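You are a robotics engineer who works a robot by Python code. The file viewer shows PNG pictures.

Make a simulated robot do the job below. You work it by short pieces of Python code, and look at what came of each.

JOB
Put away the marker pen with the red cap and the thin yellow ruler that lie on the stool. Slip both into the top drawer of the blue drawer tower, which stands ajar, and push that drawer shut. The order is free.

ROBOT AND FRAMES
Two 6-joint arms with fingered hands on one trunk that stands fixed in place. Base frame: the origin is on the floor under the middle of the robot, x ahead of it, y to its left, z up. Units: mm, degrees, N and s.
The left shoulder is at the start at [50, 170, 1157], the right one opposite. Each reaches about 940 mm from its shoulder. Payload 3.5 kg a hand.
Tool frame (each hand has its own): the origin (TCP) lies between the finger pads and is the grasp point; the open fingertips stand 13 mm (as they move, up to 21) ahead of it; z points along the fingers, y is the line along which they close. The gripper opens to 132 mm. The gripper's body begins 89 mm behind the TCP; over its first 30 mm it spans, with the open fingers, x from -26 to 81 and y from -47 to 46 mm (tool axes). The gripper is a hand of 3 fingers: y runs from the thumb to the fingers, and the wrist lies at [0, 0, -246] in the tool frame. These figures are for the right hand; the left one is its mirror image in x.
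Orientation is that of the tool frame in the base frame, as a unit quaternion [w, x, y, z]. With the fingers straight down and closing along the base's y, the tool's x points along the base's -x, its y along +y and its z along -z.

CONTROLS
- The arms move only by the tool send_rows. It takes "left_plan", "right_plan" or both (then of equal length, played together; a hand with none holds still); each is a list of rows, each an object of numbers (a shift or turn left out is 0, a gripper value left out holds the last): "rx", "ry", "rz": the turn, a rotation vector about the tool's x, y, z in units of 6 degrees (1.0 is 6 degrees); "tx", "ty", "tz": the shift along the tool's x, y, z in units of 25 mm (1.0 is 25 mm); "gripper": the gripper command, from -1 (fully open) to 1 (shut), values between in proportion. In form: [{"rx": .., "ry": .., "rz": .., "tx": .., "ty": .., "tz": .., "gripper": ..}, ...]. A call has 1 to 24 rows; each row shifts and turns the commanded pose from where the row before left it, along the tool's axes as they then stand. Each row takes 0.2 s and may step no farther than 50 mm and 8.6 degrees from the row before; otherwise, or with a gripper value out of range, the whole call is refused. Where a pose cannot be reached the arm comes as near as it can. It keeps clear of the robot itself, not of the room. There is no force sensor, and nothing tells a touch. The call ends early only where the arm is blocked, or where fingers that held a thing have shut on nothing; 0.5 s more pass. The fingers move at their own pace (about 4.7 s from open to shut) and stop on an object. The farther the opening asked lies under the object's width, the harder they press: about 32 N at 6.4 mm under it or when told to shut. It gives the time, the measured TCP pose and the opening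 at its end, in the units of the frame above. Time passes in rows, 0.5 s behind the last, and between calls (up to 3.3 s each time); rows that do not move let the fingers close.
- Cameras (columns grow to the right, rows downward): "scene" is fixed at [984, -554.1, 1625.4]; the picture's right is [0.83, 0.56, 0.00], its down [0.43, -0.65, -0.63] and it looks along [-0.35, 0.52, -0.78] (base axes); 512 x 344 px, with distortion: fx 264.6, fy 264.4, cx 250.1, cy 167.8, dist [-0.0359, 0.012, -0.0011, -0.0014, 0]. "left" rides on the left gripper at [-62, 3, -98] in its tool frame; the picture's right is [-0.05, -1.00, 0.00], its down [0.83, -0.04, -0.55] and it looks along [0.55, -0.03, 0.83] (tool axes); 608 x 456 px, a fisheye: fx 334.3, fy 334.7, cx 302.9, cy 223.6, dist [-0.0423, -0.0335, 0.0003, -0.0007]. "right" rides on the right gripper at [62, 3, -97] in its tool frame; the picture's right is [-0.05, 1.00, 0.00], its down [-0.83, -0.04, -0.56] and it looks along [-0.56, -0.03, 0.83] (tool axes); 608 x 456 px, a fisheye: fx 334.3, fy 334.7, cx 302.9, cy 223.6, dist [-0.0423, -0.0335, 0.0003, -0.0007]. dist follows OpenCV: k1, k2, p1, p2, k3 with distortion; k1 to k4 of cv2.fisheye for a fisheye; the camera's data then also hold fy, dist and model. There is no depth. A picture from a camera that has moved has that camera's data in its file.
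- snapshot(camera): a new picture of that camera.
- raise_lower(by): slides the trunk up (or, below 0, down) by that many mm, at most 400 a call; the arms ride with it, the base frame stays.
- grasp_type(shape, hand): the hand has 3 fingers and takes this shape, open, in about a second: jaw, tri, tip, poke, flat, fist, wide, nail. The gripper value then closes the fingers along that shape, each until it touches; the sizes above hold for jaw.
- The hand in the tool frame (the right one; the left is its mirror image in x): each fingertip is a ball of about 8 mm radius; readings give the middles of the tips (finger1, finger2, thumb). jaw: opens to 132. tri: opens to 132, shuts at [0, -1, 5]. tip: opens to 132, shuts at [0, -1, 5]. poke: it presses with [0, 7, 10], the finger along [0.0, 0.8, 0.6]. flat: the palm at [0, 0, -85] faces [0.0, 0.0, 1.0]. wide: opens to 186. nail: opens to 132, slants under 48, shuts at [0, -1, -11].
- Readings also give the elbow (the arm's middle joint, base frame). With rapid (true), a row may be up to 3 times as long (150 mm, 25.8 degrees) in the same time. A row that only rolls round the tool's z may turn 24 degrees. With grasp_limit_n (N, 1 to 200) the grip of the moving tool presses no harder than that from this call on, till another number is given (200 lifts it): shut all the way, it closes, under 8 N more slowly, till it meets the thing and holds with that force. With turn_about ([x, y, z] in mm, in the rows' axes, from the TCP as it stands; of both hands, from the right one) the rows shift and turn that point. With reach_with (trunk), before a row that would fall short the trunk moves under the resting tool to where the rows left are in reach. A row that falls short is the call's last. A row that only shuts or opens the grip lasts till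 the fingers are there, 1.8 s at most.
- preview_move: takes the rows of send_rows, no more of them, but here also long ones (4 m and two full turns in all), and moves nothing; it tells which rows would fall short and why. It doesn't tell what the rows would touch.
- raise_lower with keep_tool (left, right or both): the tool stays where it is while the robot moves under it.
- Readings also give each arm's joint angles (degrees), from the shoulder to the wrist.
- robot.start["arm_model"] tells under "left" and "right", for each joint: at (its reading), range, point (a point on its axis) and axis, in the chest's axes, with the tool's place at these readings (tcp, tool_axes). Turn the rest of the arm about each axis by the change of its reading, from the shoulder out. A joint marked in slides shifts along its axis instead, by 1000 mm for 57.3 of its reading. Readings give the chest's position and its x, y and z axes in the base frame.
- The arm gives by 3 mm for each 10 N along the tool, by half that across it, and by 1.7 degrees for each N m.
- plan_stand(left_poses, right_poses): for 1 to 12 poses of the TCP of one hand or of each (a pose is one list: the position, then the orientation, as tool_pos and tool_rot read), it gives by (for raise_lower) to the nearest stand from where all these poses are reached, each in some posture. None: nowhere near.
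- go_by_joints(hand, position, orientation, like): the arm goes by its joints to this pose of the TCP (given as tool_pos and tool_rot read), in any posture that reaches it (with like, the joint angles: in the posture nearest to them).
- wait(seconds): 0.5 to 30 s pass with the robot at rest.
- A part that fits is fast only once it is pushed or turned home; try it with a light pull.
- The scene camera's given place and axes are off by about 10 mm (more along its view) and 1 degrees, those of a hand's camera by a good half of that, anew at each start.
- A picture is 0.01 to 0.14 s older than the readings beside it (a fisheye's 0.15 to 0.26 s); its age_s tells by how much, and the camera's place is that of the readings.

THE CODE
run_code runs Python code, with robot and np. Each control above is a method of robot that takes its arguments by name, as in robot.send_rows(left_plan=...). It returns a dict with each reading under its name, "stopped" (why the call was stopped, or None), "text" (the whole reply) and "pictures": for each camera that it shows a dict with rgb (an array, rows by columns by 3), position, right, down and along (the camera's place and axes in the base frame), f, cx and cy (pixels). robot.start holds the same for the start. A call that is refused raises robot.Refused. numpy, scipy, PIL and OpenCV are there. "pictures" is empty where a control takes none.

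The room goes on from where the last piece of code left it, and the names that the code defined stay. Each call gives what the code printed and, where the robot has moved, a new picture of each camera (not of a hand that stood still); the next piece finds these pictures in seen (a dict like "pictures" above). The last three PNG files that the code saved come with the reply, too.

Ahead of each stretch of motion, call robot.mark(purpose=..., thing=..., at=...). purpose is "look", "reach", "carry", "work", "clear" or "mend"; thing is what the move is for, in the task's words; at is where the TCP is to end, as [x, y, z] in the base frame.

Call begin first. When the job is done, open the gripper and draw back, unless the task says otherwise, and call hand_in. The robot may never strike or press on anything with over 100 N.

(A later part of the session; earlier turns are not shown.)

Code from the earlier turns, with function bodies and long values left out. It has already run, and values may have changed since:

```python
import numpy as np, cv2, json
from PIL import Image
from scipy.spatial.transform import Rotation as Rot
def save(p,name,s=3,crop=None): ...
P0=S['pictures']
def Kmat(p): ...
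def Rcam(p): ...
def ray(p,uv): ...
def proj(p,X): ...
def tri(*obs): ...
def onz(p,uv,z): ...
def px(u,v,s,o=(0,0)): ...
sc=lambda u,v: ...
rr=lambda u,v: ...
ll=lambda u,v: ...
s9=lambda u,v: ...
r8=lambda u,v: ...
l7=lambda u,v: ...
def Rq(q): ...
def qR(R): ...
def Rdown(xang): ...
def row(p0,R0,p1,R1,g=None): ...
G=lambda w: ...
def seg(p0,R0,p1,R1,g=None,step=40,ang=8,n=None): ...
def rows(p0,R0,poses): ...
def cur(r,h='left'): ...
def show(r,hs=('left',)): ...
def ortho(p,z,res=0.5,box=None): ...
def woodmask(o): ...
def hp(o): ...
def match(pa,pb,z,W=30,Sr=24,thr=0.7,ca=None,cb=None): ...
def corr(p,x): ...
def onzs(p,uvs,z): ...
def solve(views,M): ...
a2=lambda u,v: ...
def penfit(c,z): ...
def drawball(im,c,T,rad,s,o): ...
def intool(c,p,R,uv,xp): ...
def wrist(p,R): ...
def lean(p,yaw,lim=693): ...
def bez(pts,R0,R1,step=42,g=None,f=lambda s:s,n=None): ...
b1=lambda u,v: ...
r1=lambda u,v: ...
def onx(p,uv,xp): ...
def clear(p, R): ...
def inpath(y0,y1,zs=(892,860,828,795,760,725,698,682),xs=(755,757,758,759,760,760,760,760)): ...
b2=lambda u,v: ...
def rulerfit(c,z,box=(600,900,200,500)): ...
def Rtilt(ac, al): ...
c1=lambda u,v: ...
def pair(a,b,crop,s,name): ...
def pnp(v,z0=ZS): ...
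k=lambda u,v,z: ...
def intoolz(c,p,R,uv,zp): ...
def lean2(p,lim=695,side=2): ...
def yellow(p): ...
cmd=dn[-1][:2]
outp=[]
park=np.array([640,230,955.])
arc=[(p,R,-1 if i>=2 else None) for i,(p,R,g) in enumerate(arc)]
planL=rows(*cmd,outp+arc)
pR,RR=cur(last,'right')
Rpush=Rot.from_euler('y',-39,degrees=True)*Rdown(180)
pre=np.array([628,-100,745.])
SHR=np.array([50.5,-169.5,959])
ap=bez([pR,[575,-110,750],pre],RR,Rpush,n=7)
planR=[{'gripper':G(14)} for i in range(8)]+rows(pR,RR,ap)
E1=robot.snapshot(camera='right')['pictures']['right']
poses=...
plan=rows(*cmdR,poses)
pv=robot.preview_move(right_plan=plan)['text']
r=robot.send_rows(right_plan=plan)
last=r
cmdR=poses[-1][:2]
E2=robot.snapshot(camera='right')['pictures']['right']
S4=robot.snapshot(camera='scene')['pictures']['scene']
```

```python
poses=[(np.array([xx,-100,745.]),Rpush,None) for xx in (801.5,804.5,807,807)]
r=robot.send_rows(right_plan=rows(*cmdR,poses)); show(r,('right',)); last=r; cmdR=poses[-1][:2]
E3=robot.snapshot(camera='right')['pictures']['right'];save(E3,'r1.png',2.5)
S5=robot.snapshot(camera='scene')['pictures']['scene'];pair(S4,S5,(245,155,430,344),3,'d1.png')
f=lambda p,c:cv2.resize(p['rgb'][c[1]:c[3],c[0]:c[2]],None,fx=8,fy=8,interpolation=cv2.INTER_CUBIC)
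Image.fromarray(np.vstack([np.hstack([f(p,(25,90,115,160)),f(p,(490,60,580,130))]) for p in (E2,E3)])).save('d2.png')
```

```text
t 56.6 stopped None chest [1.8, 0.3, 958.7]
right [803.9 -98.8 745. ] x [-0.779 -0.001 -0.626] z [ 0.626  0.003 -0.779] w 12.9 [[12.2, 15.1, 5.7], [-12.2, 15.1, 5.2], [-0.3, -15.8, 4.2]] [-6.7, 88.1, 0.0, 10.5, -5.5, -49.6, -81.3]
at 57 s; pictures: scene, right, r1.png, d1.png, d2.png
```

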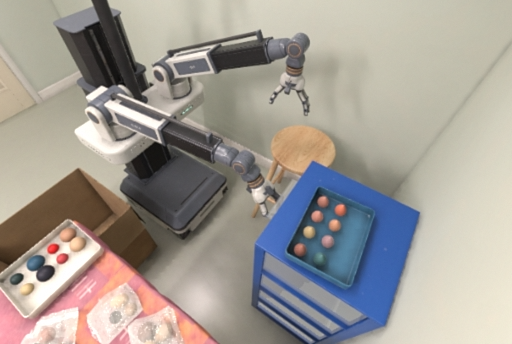

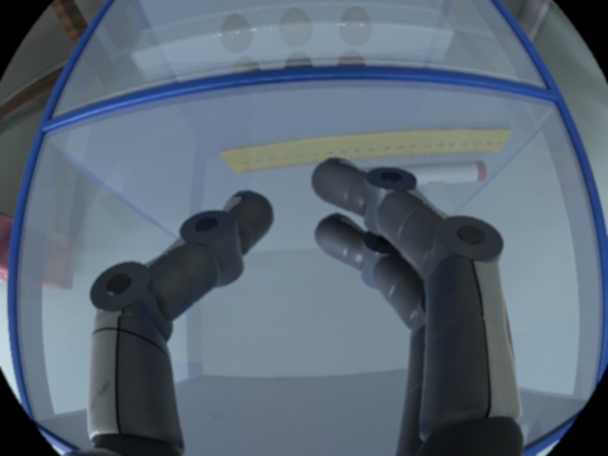

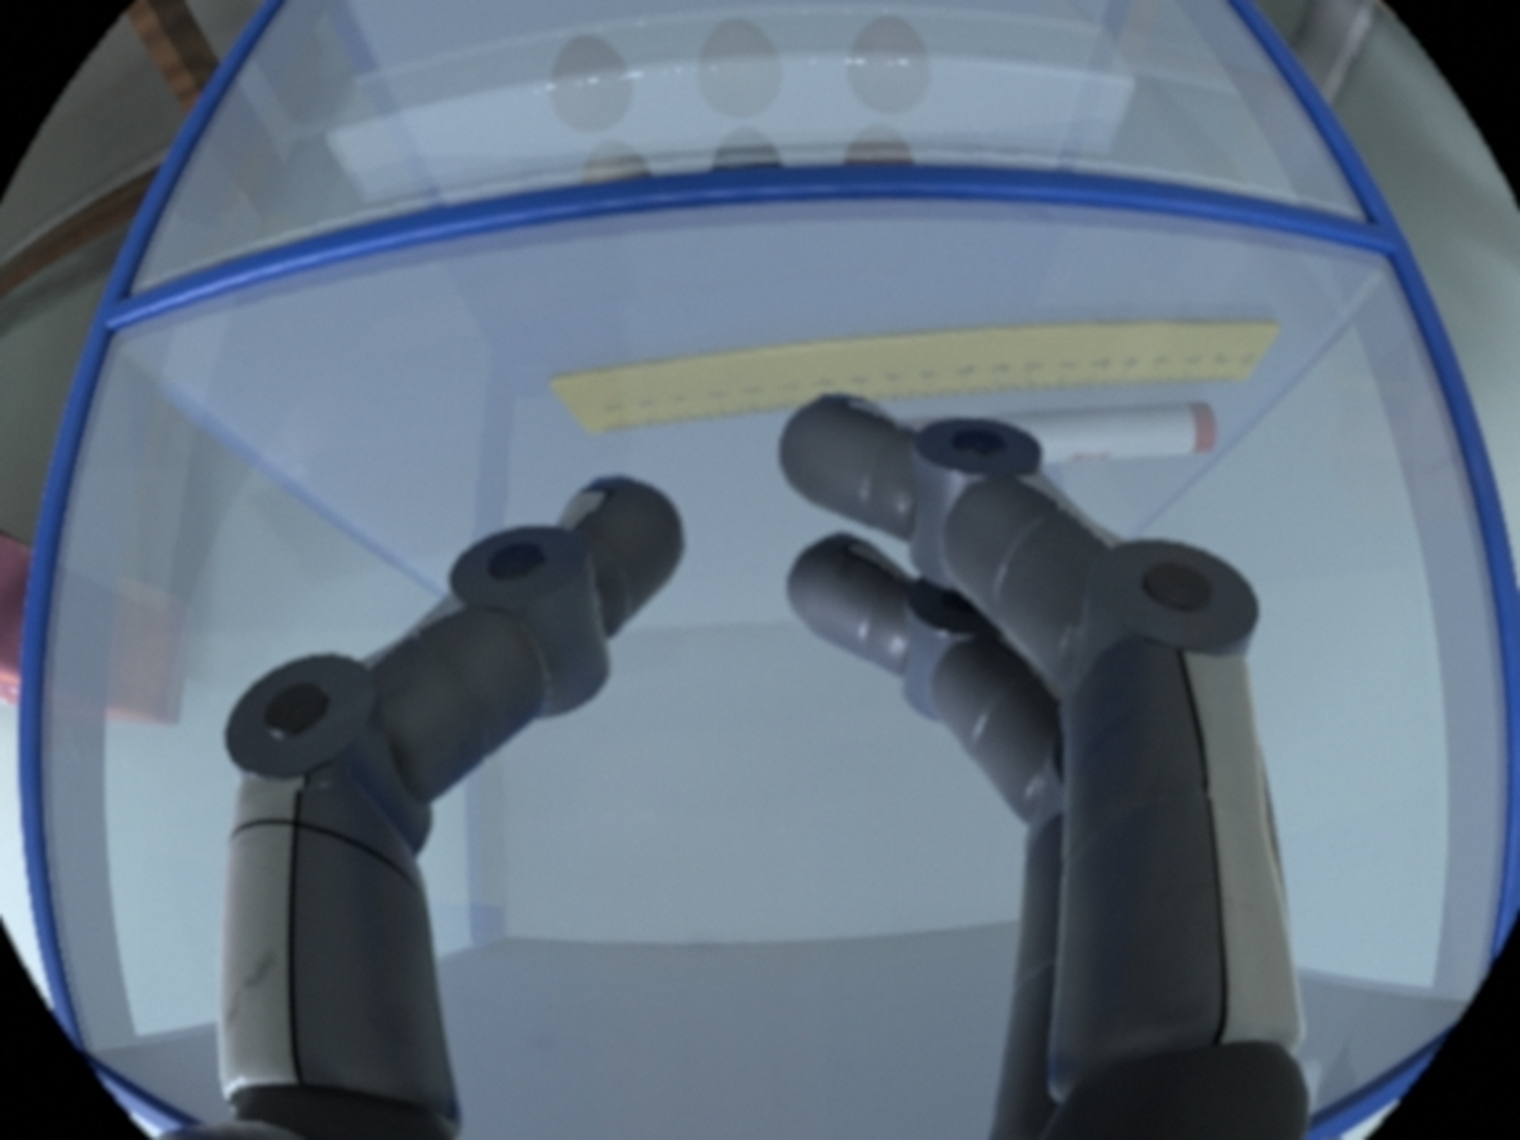

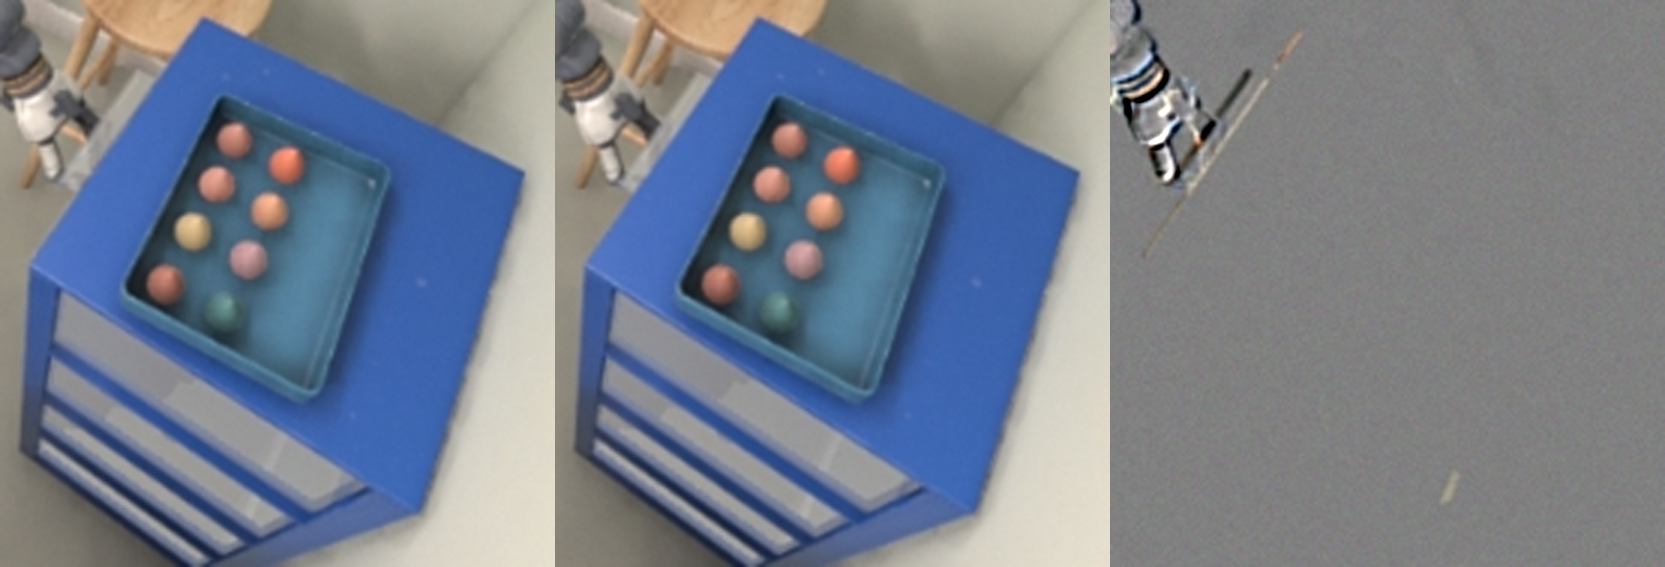

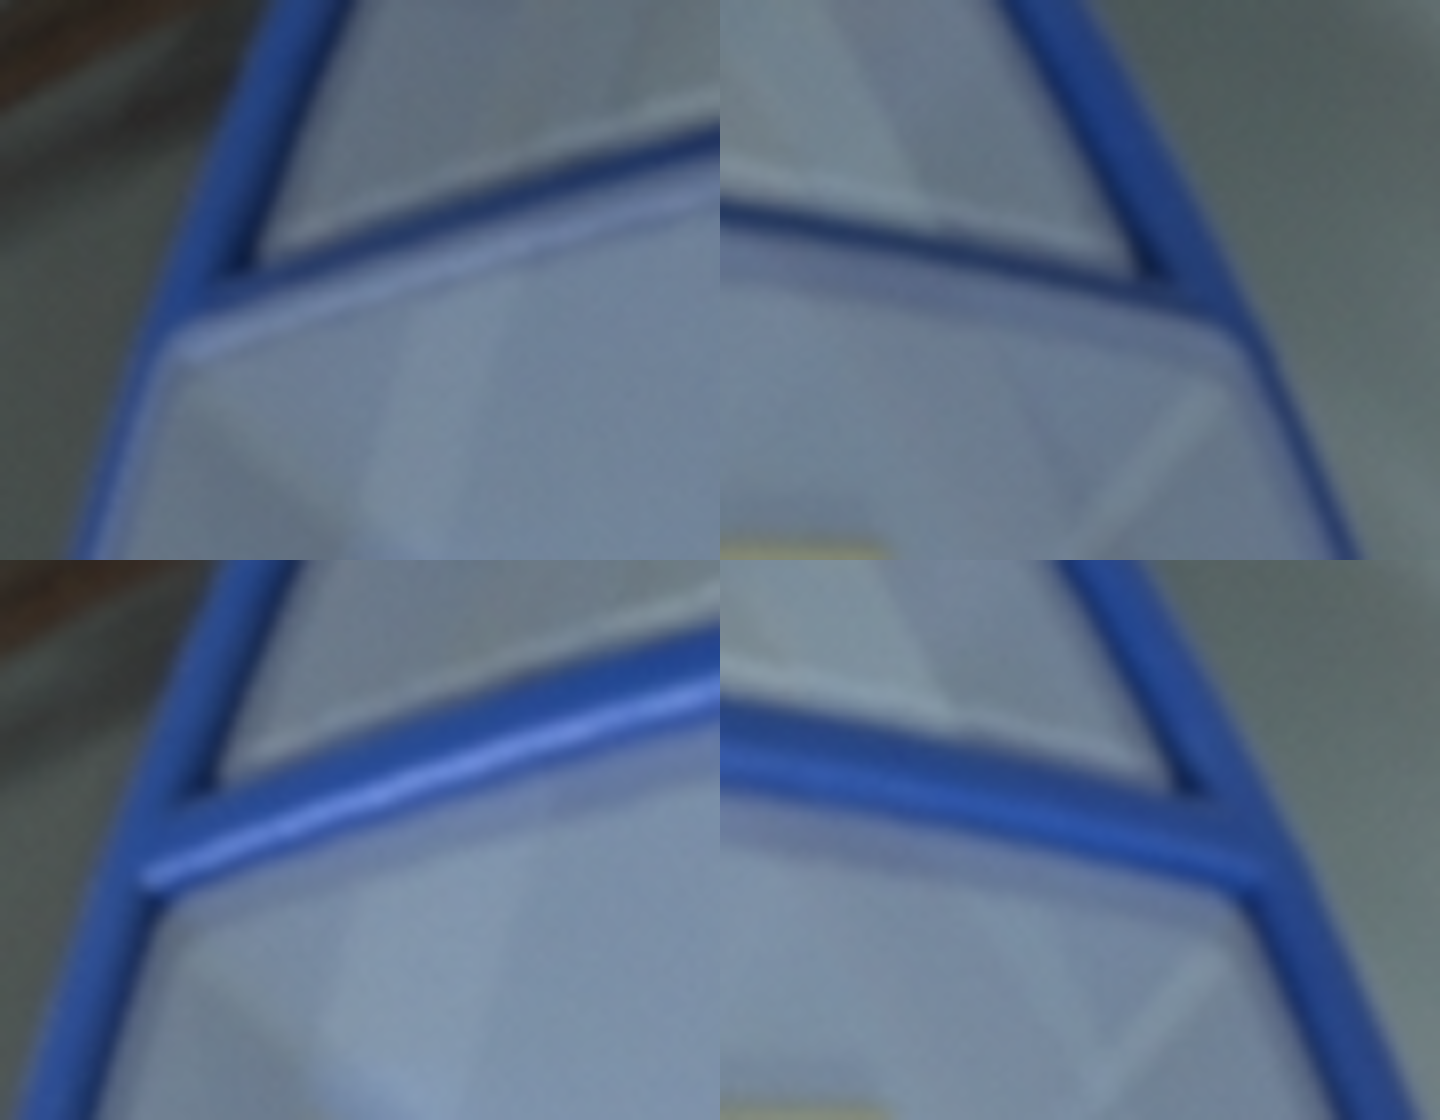

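```python
robot.mark(purpose='clear',thing='top drawer of the blue drawer tower',at=[640,-110,785])
poses=bez([cmdR[0],[720,-100,745],[640,-110,785]],Rpush,Rpush,n=8)
poses=[(p,R,-1 if i>=1 else None) for i,(p,R,g) in enumerate(poses)]
r=robot.send_rows(right_plan=rows(*cmdR,poses)); show(r,('left','right')); last=r
E4=robot.snapshot(camera='right')['pictures']['right'];save(E4,'r1.png',2.5)
S6=robot.snapshot(camera='scene')['pictures']['scene'];pair(S5,S6,(245,155,430,344),3,'d1.png');pair(P0['scene'],S6,(0,100,440,344),1.3,'d2.png')
```

```text
t 58.9 stopped None chest [1.8, 0.3, 958.8]
left [641.1 229.  956. ] x [-0.168  0.986  0.003] z [-0.     0.003 -1.   ] w 131.7 [[-12.3, 74.1, 5.4], [12.2, 74.1, 5.1], [0.4, -75.2, 4.2]] [5.7, 112.5, 0.0, 12.7, -0.1, -112.4, 4.0]
right [ 638.1 -108.9  785.7] x [-0.778  0.    -0.628] z [ 0.628  0.    -0.778] w 131.7 [[11.8, 73.9, 5.2], [-12.4, 74.0, 4.1], [-0.2, -75.1, 4.1]] [-8.0, 92.5, 0.0, 1.0, -6.2, -54.0, -80.1]
at 59 s; pictures: scene, right, r1.png, d1.png, d2.png
```

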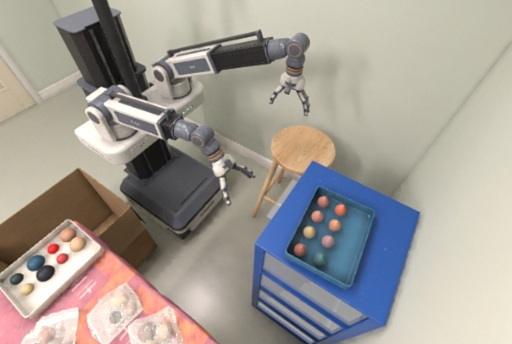

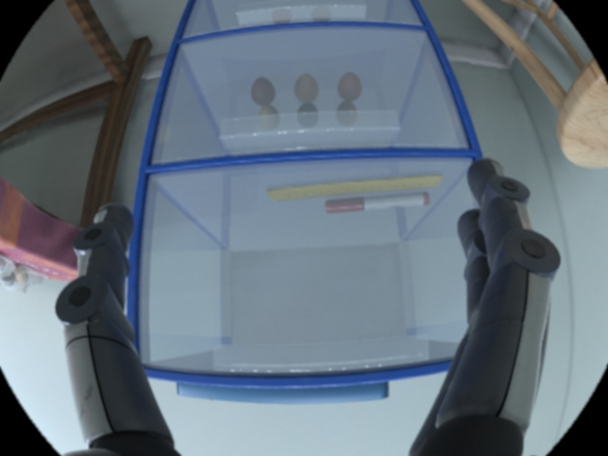

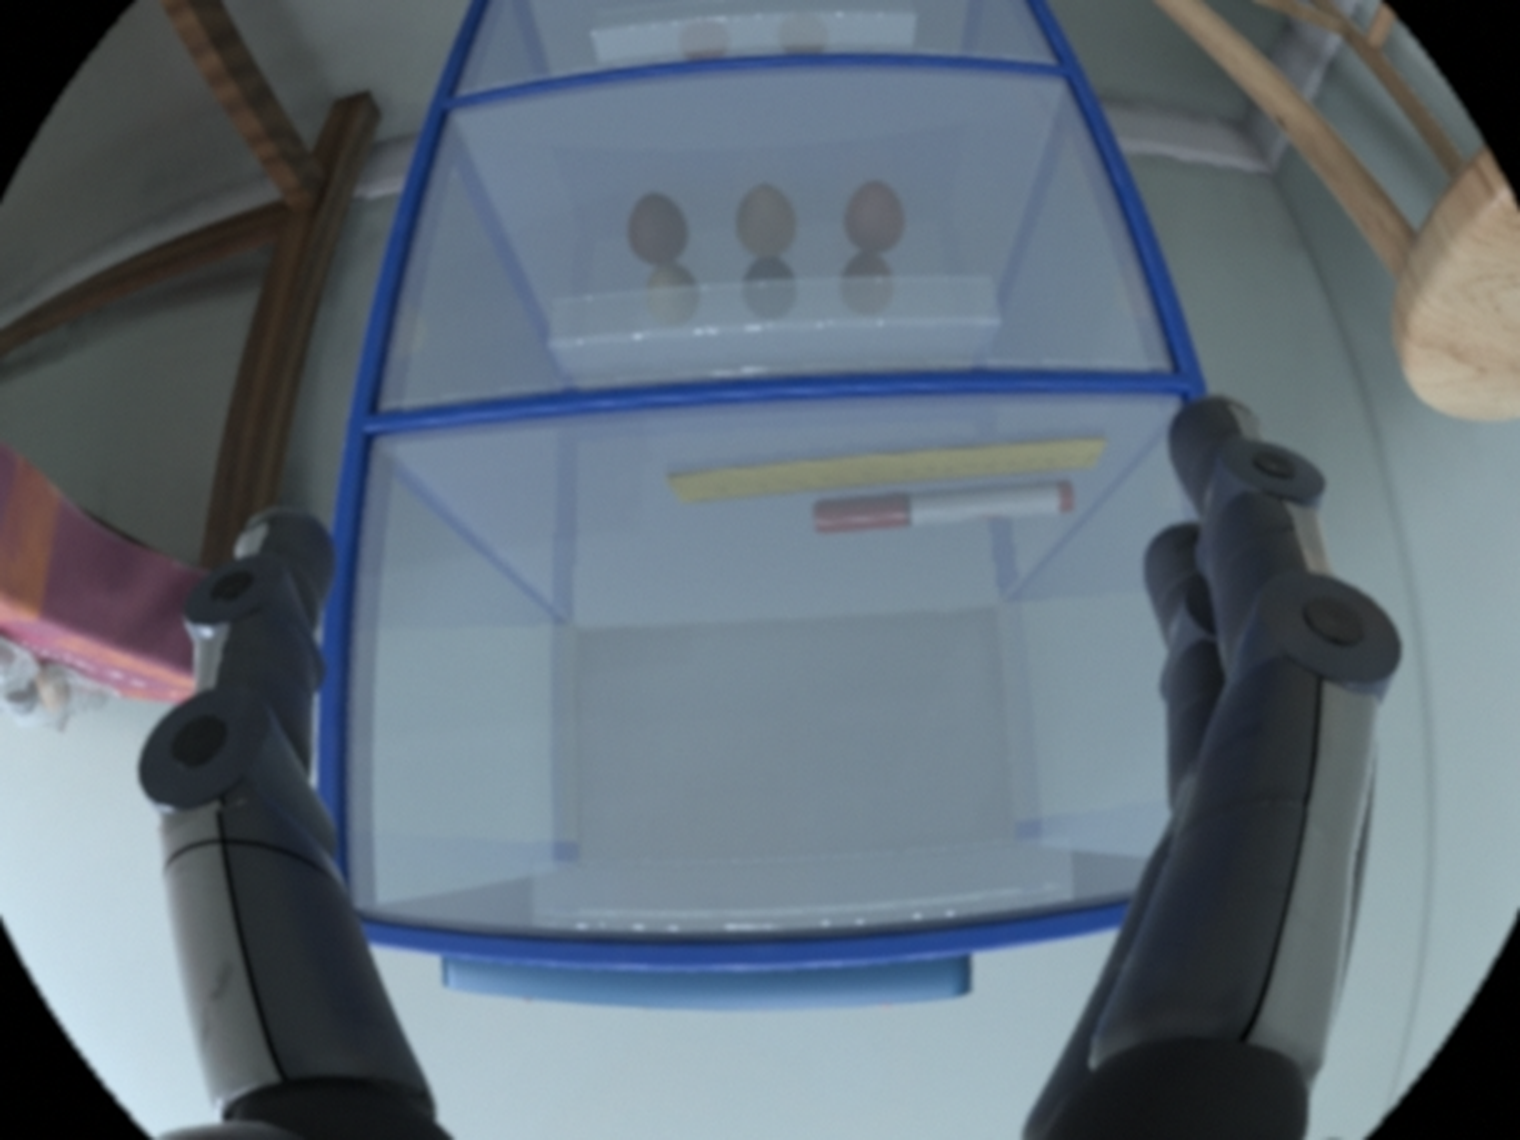

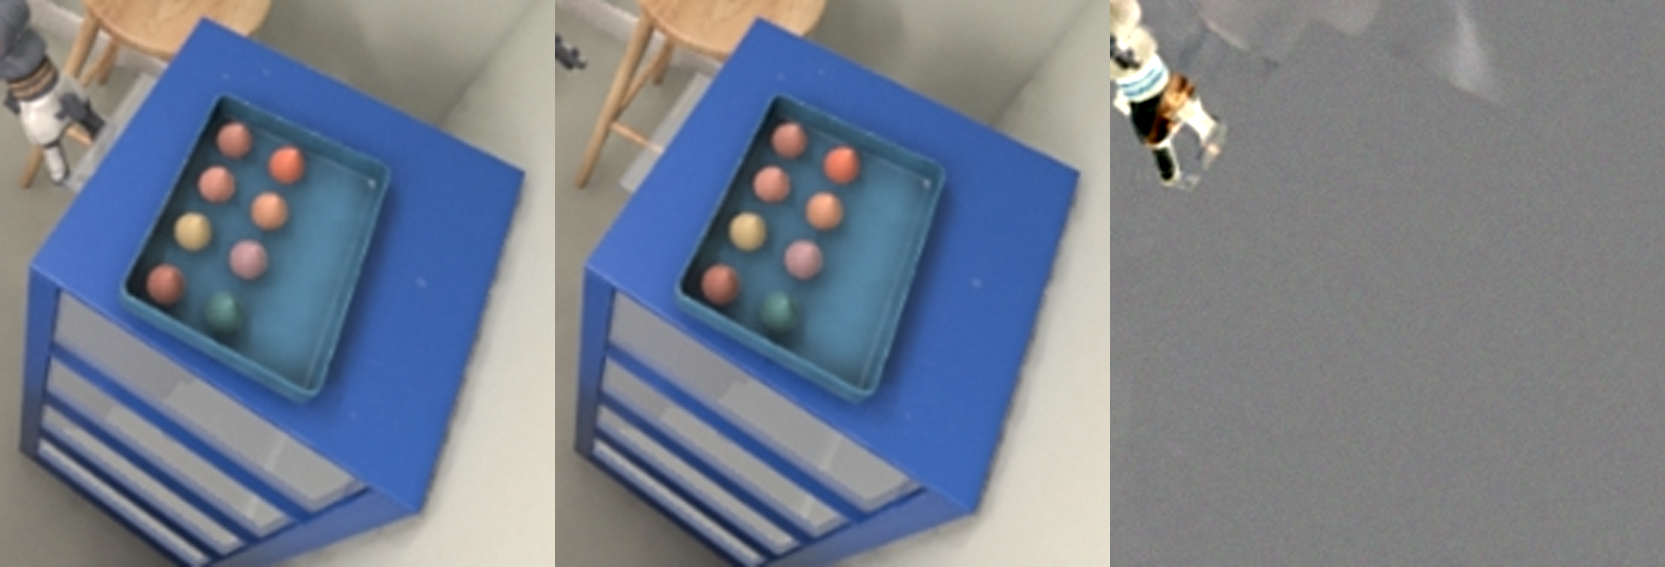

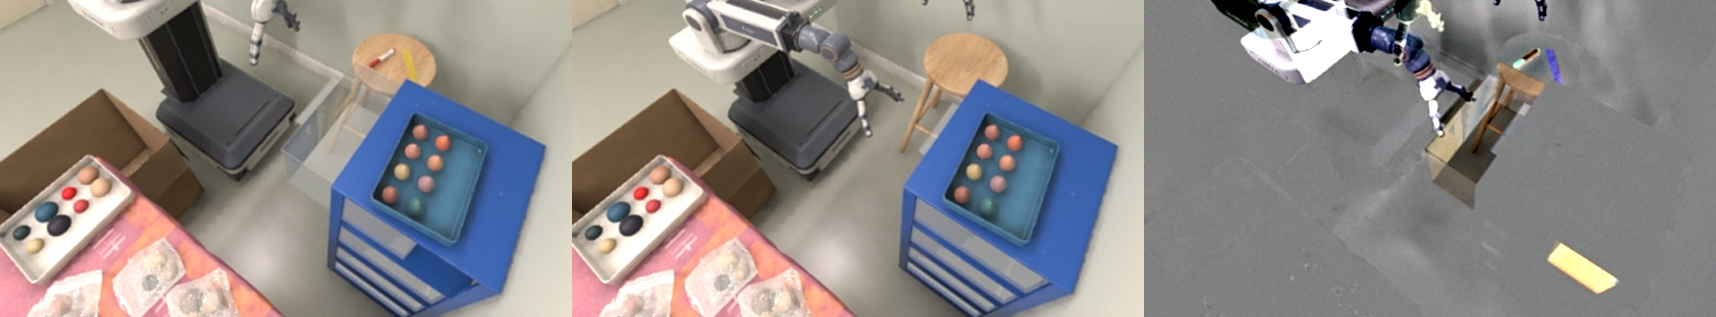

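Request:
hand_in()

```text
Handed in.
```

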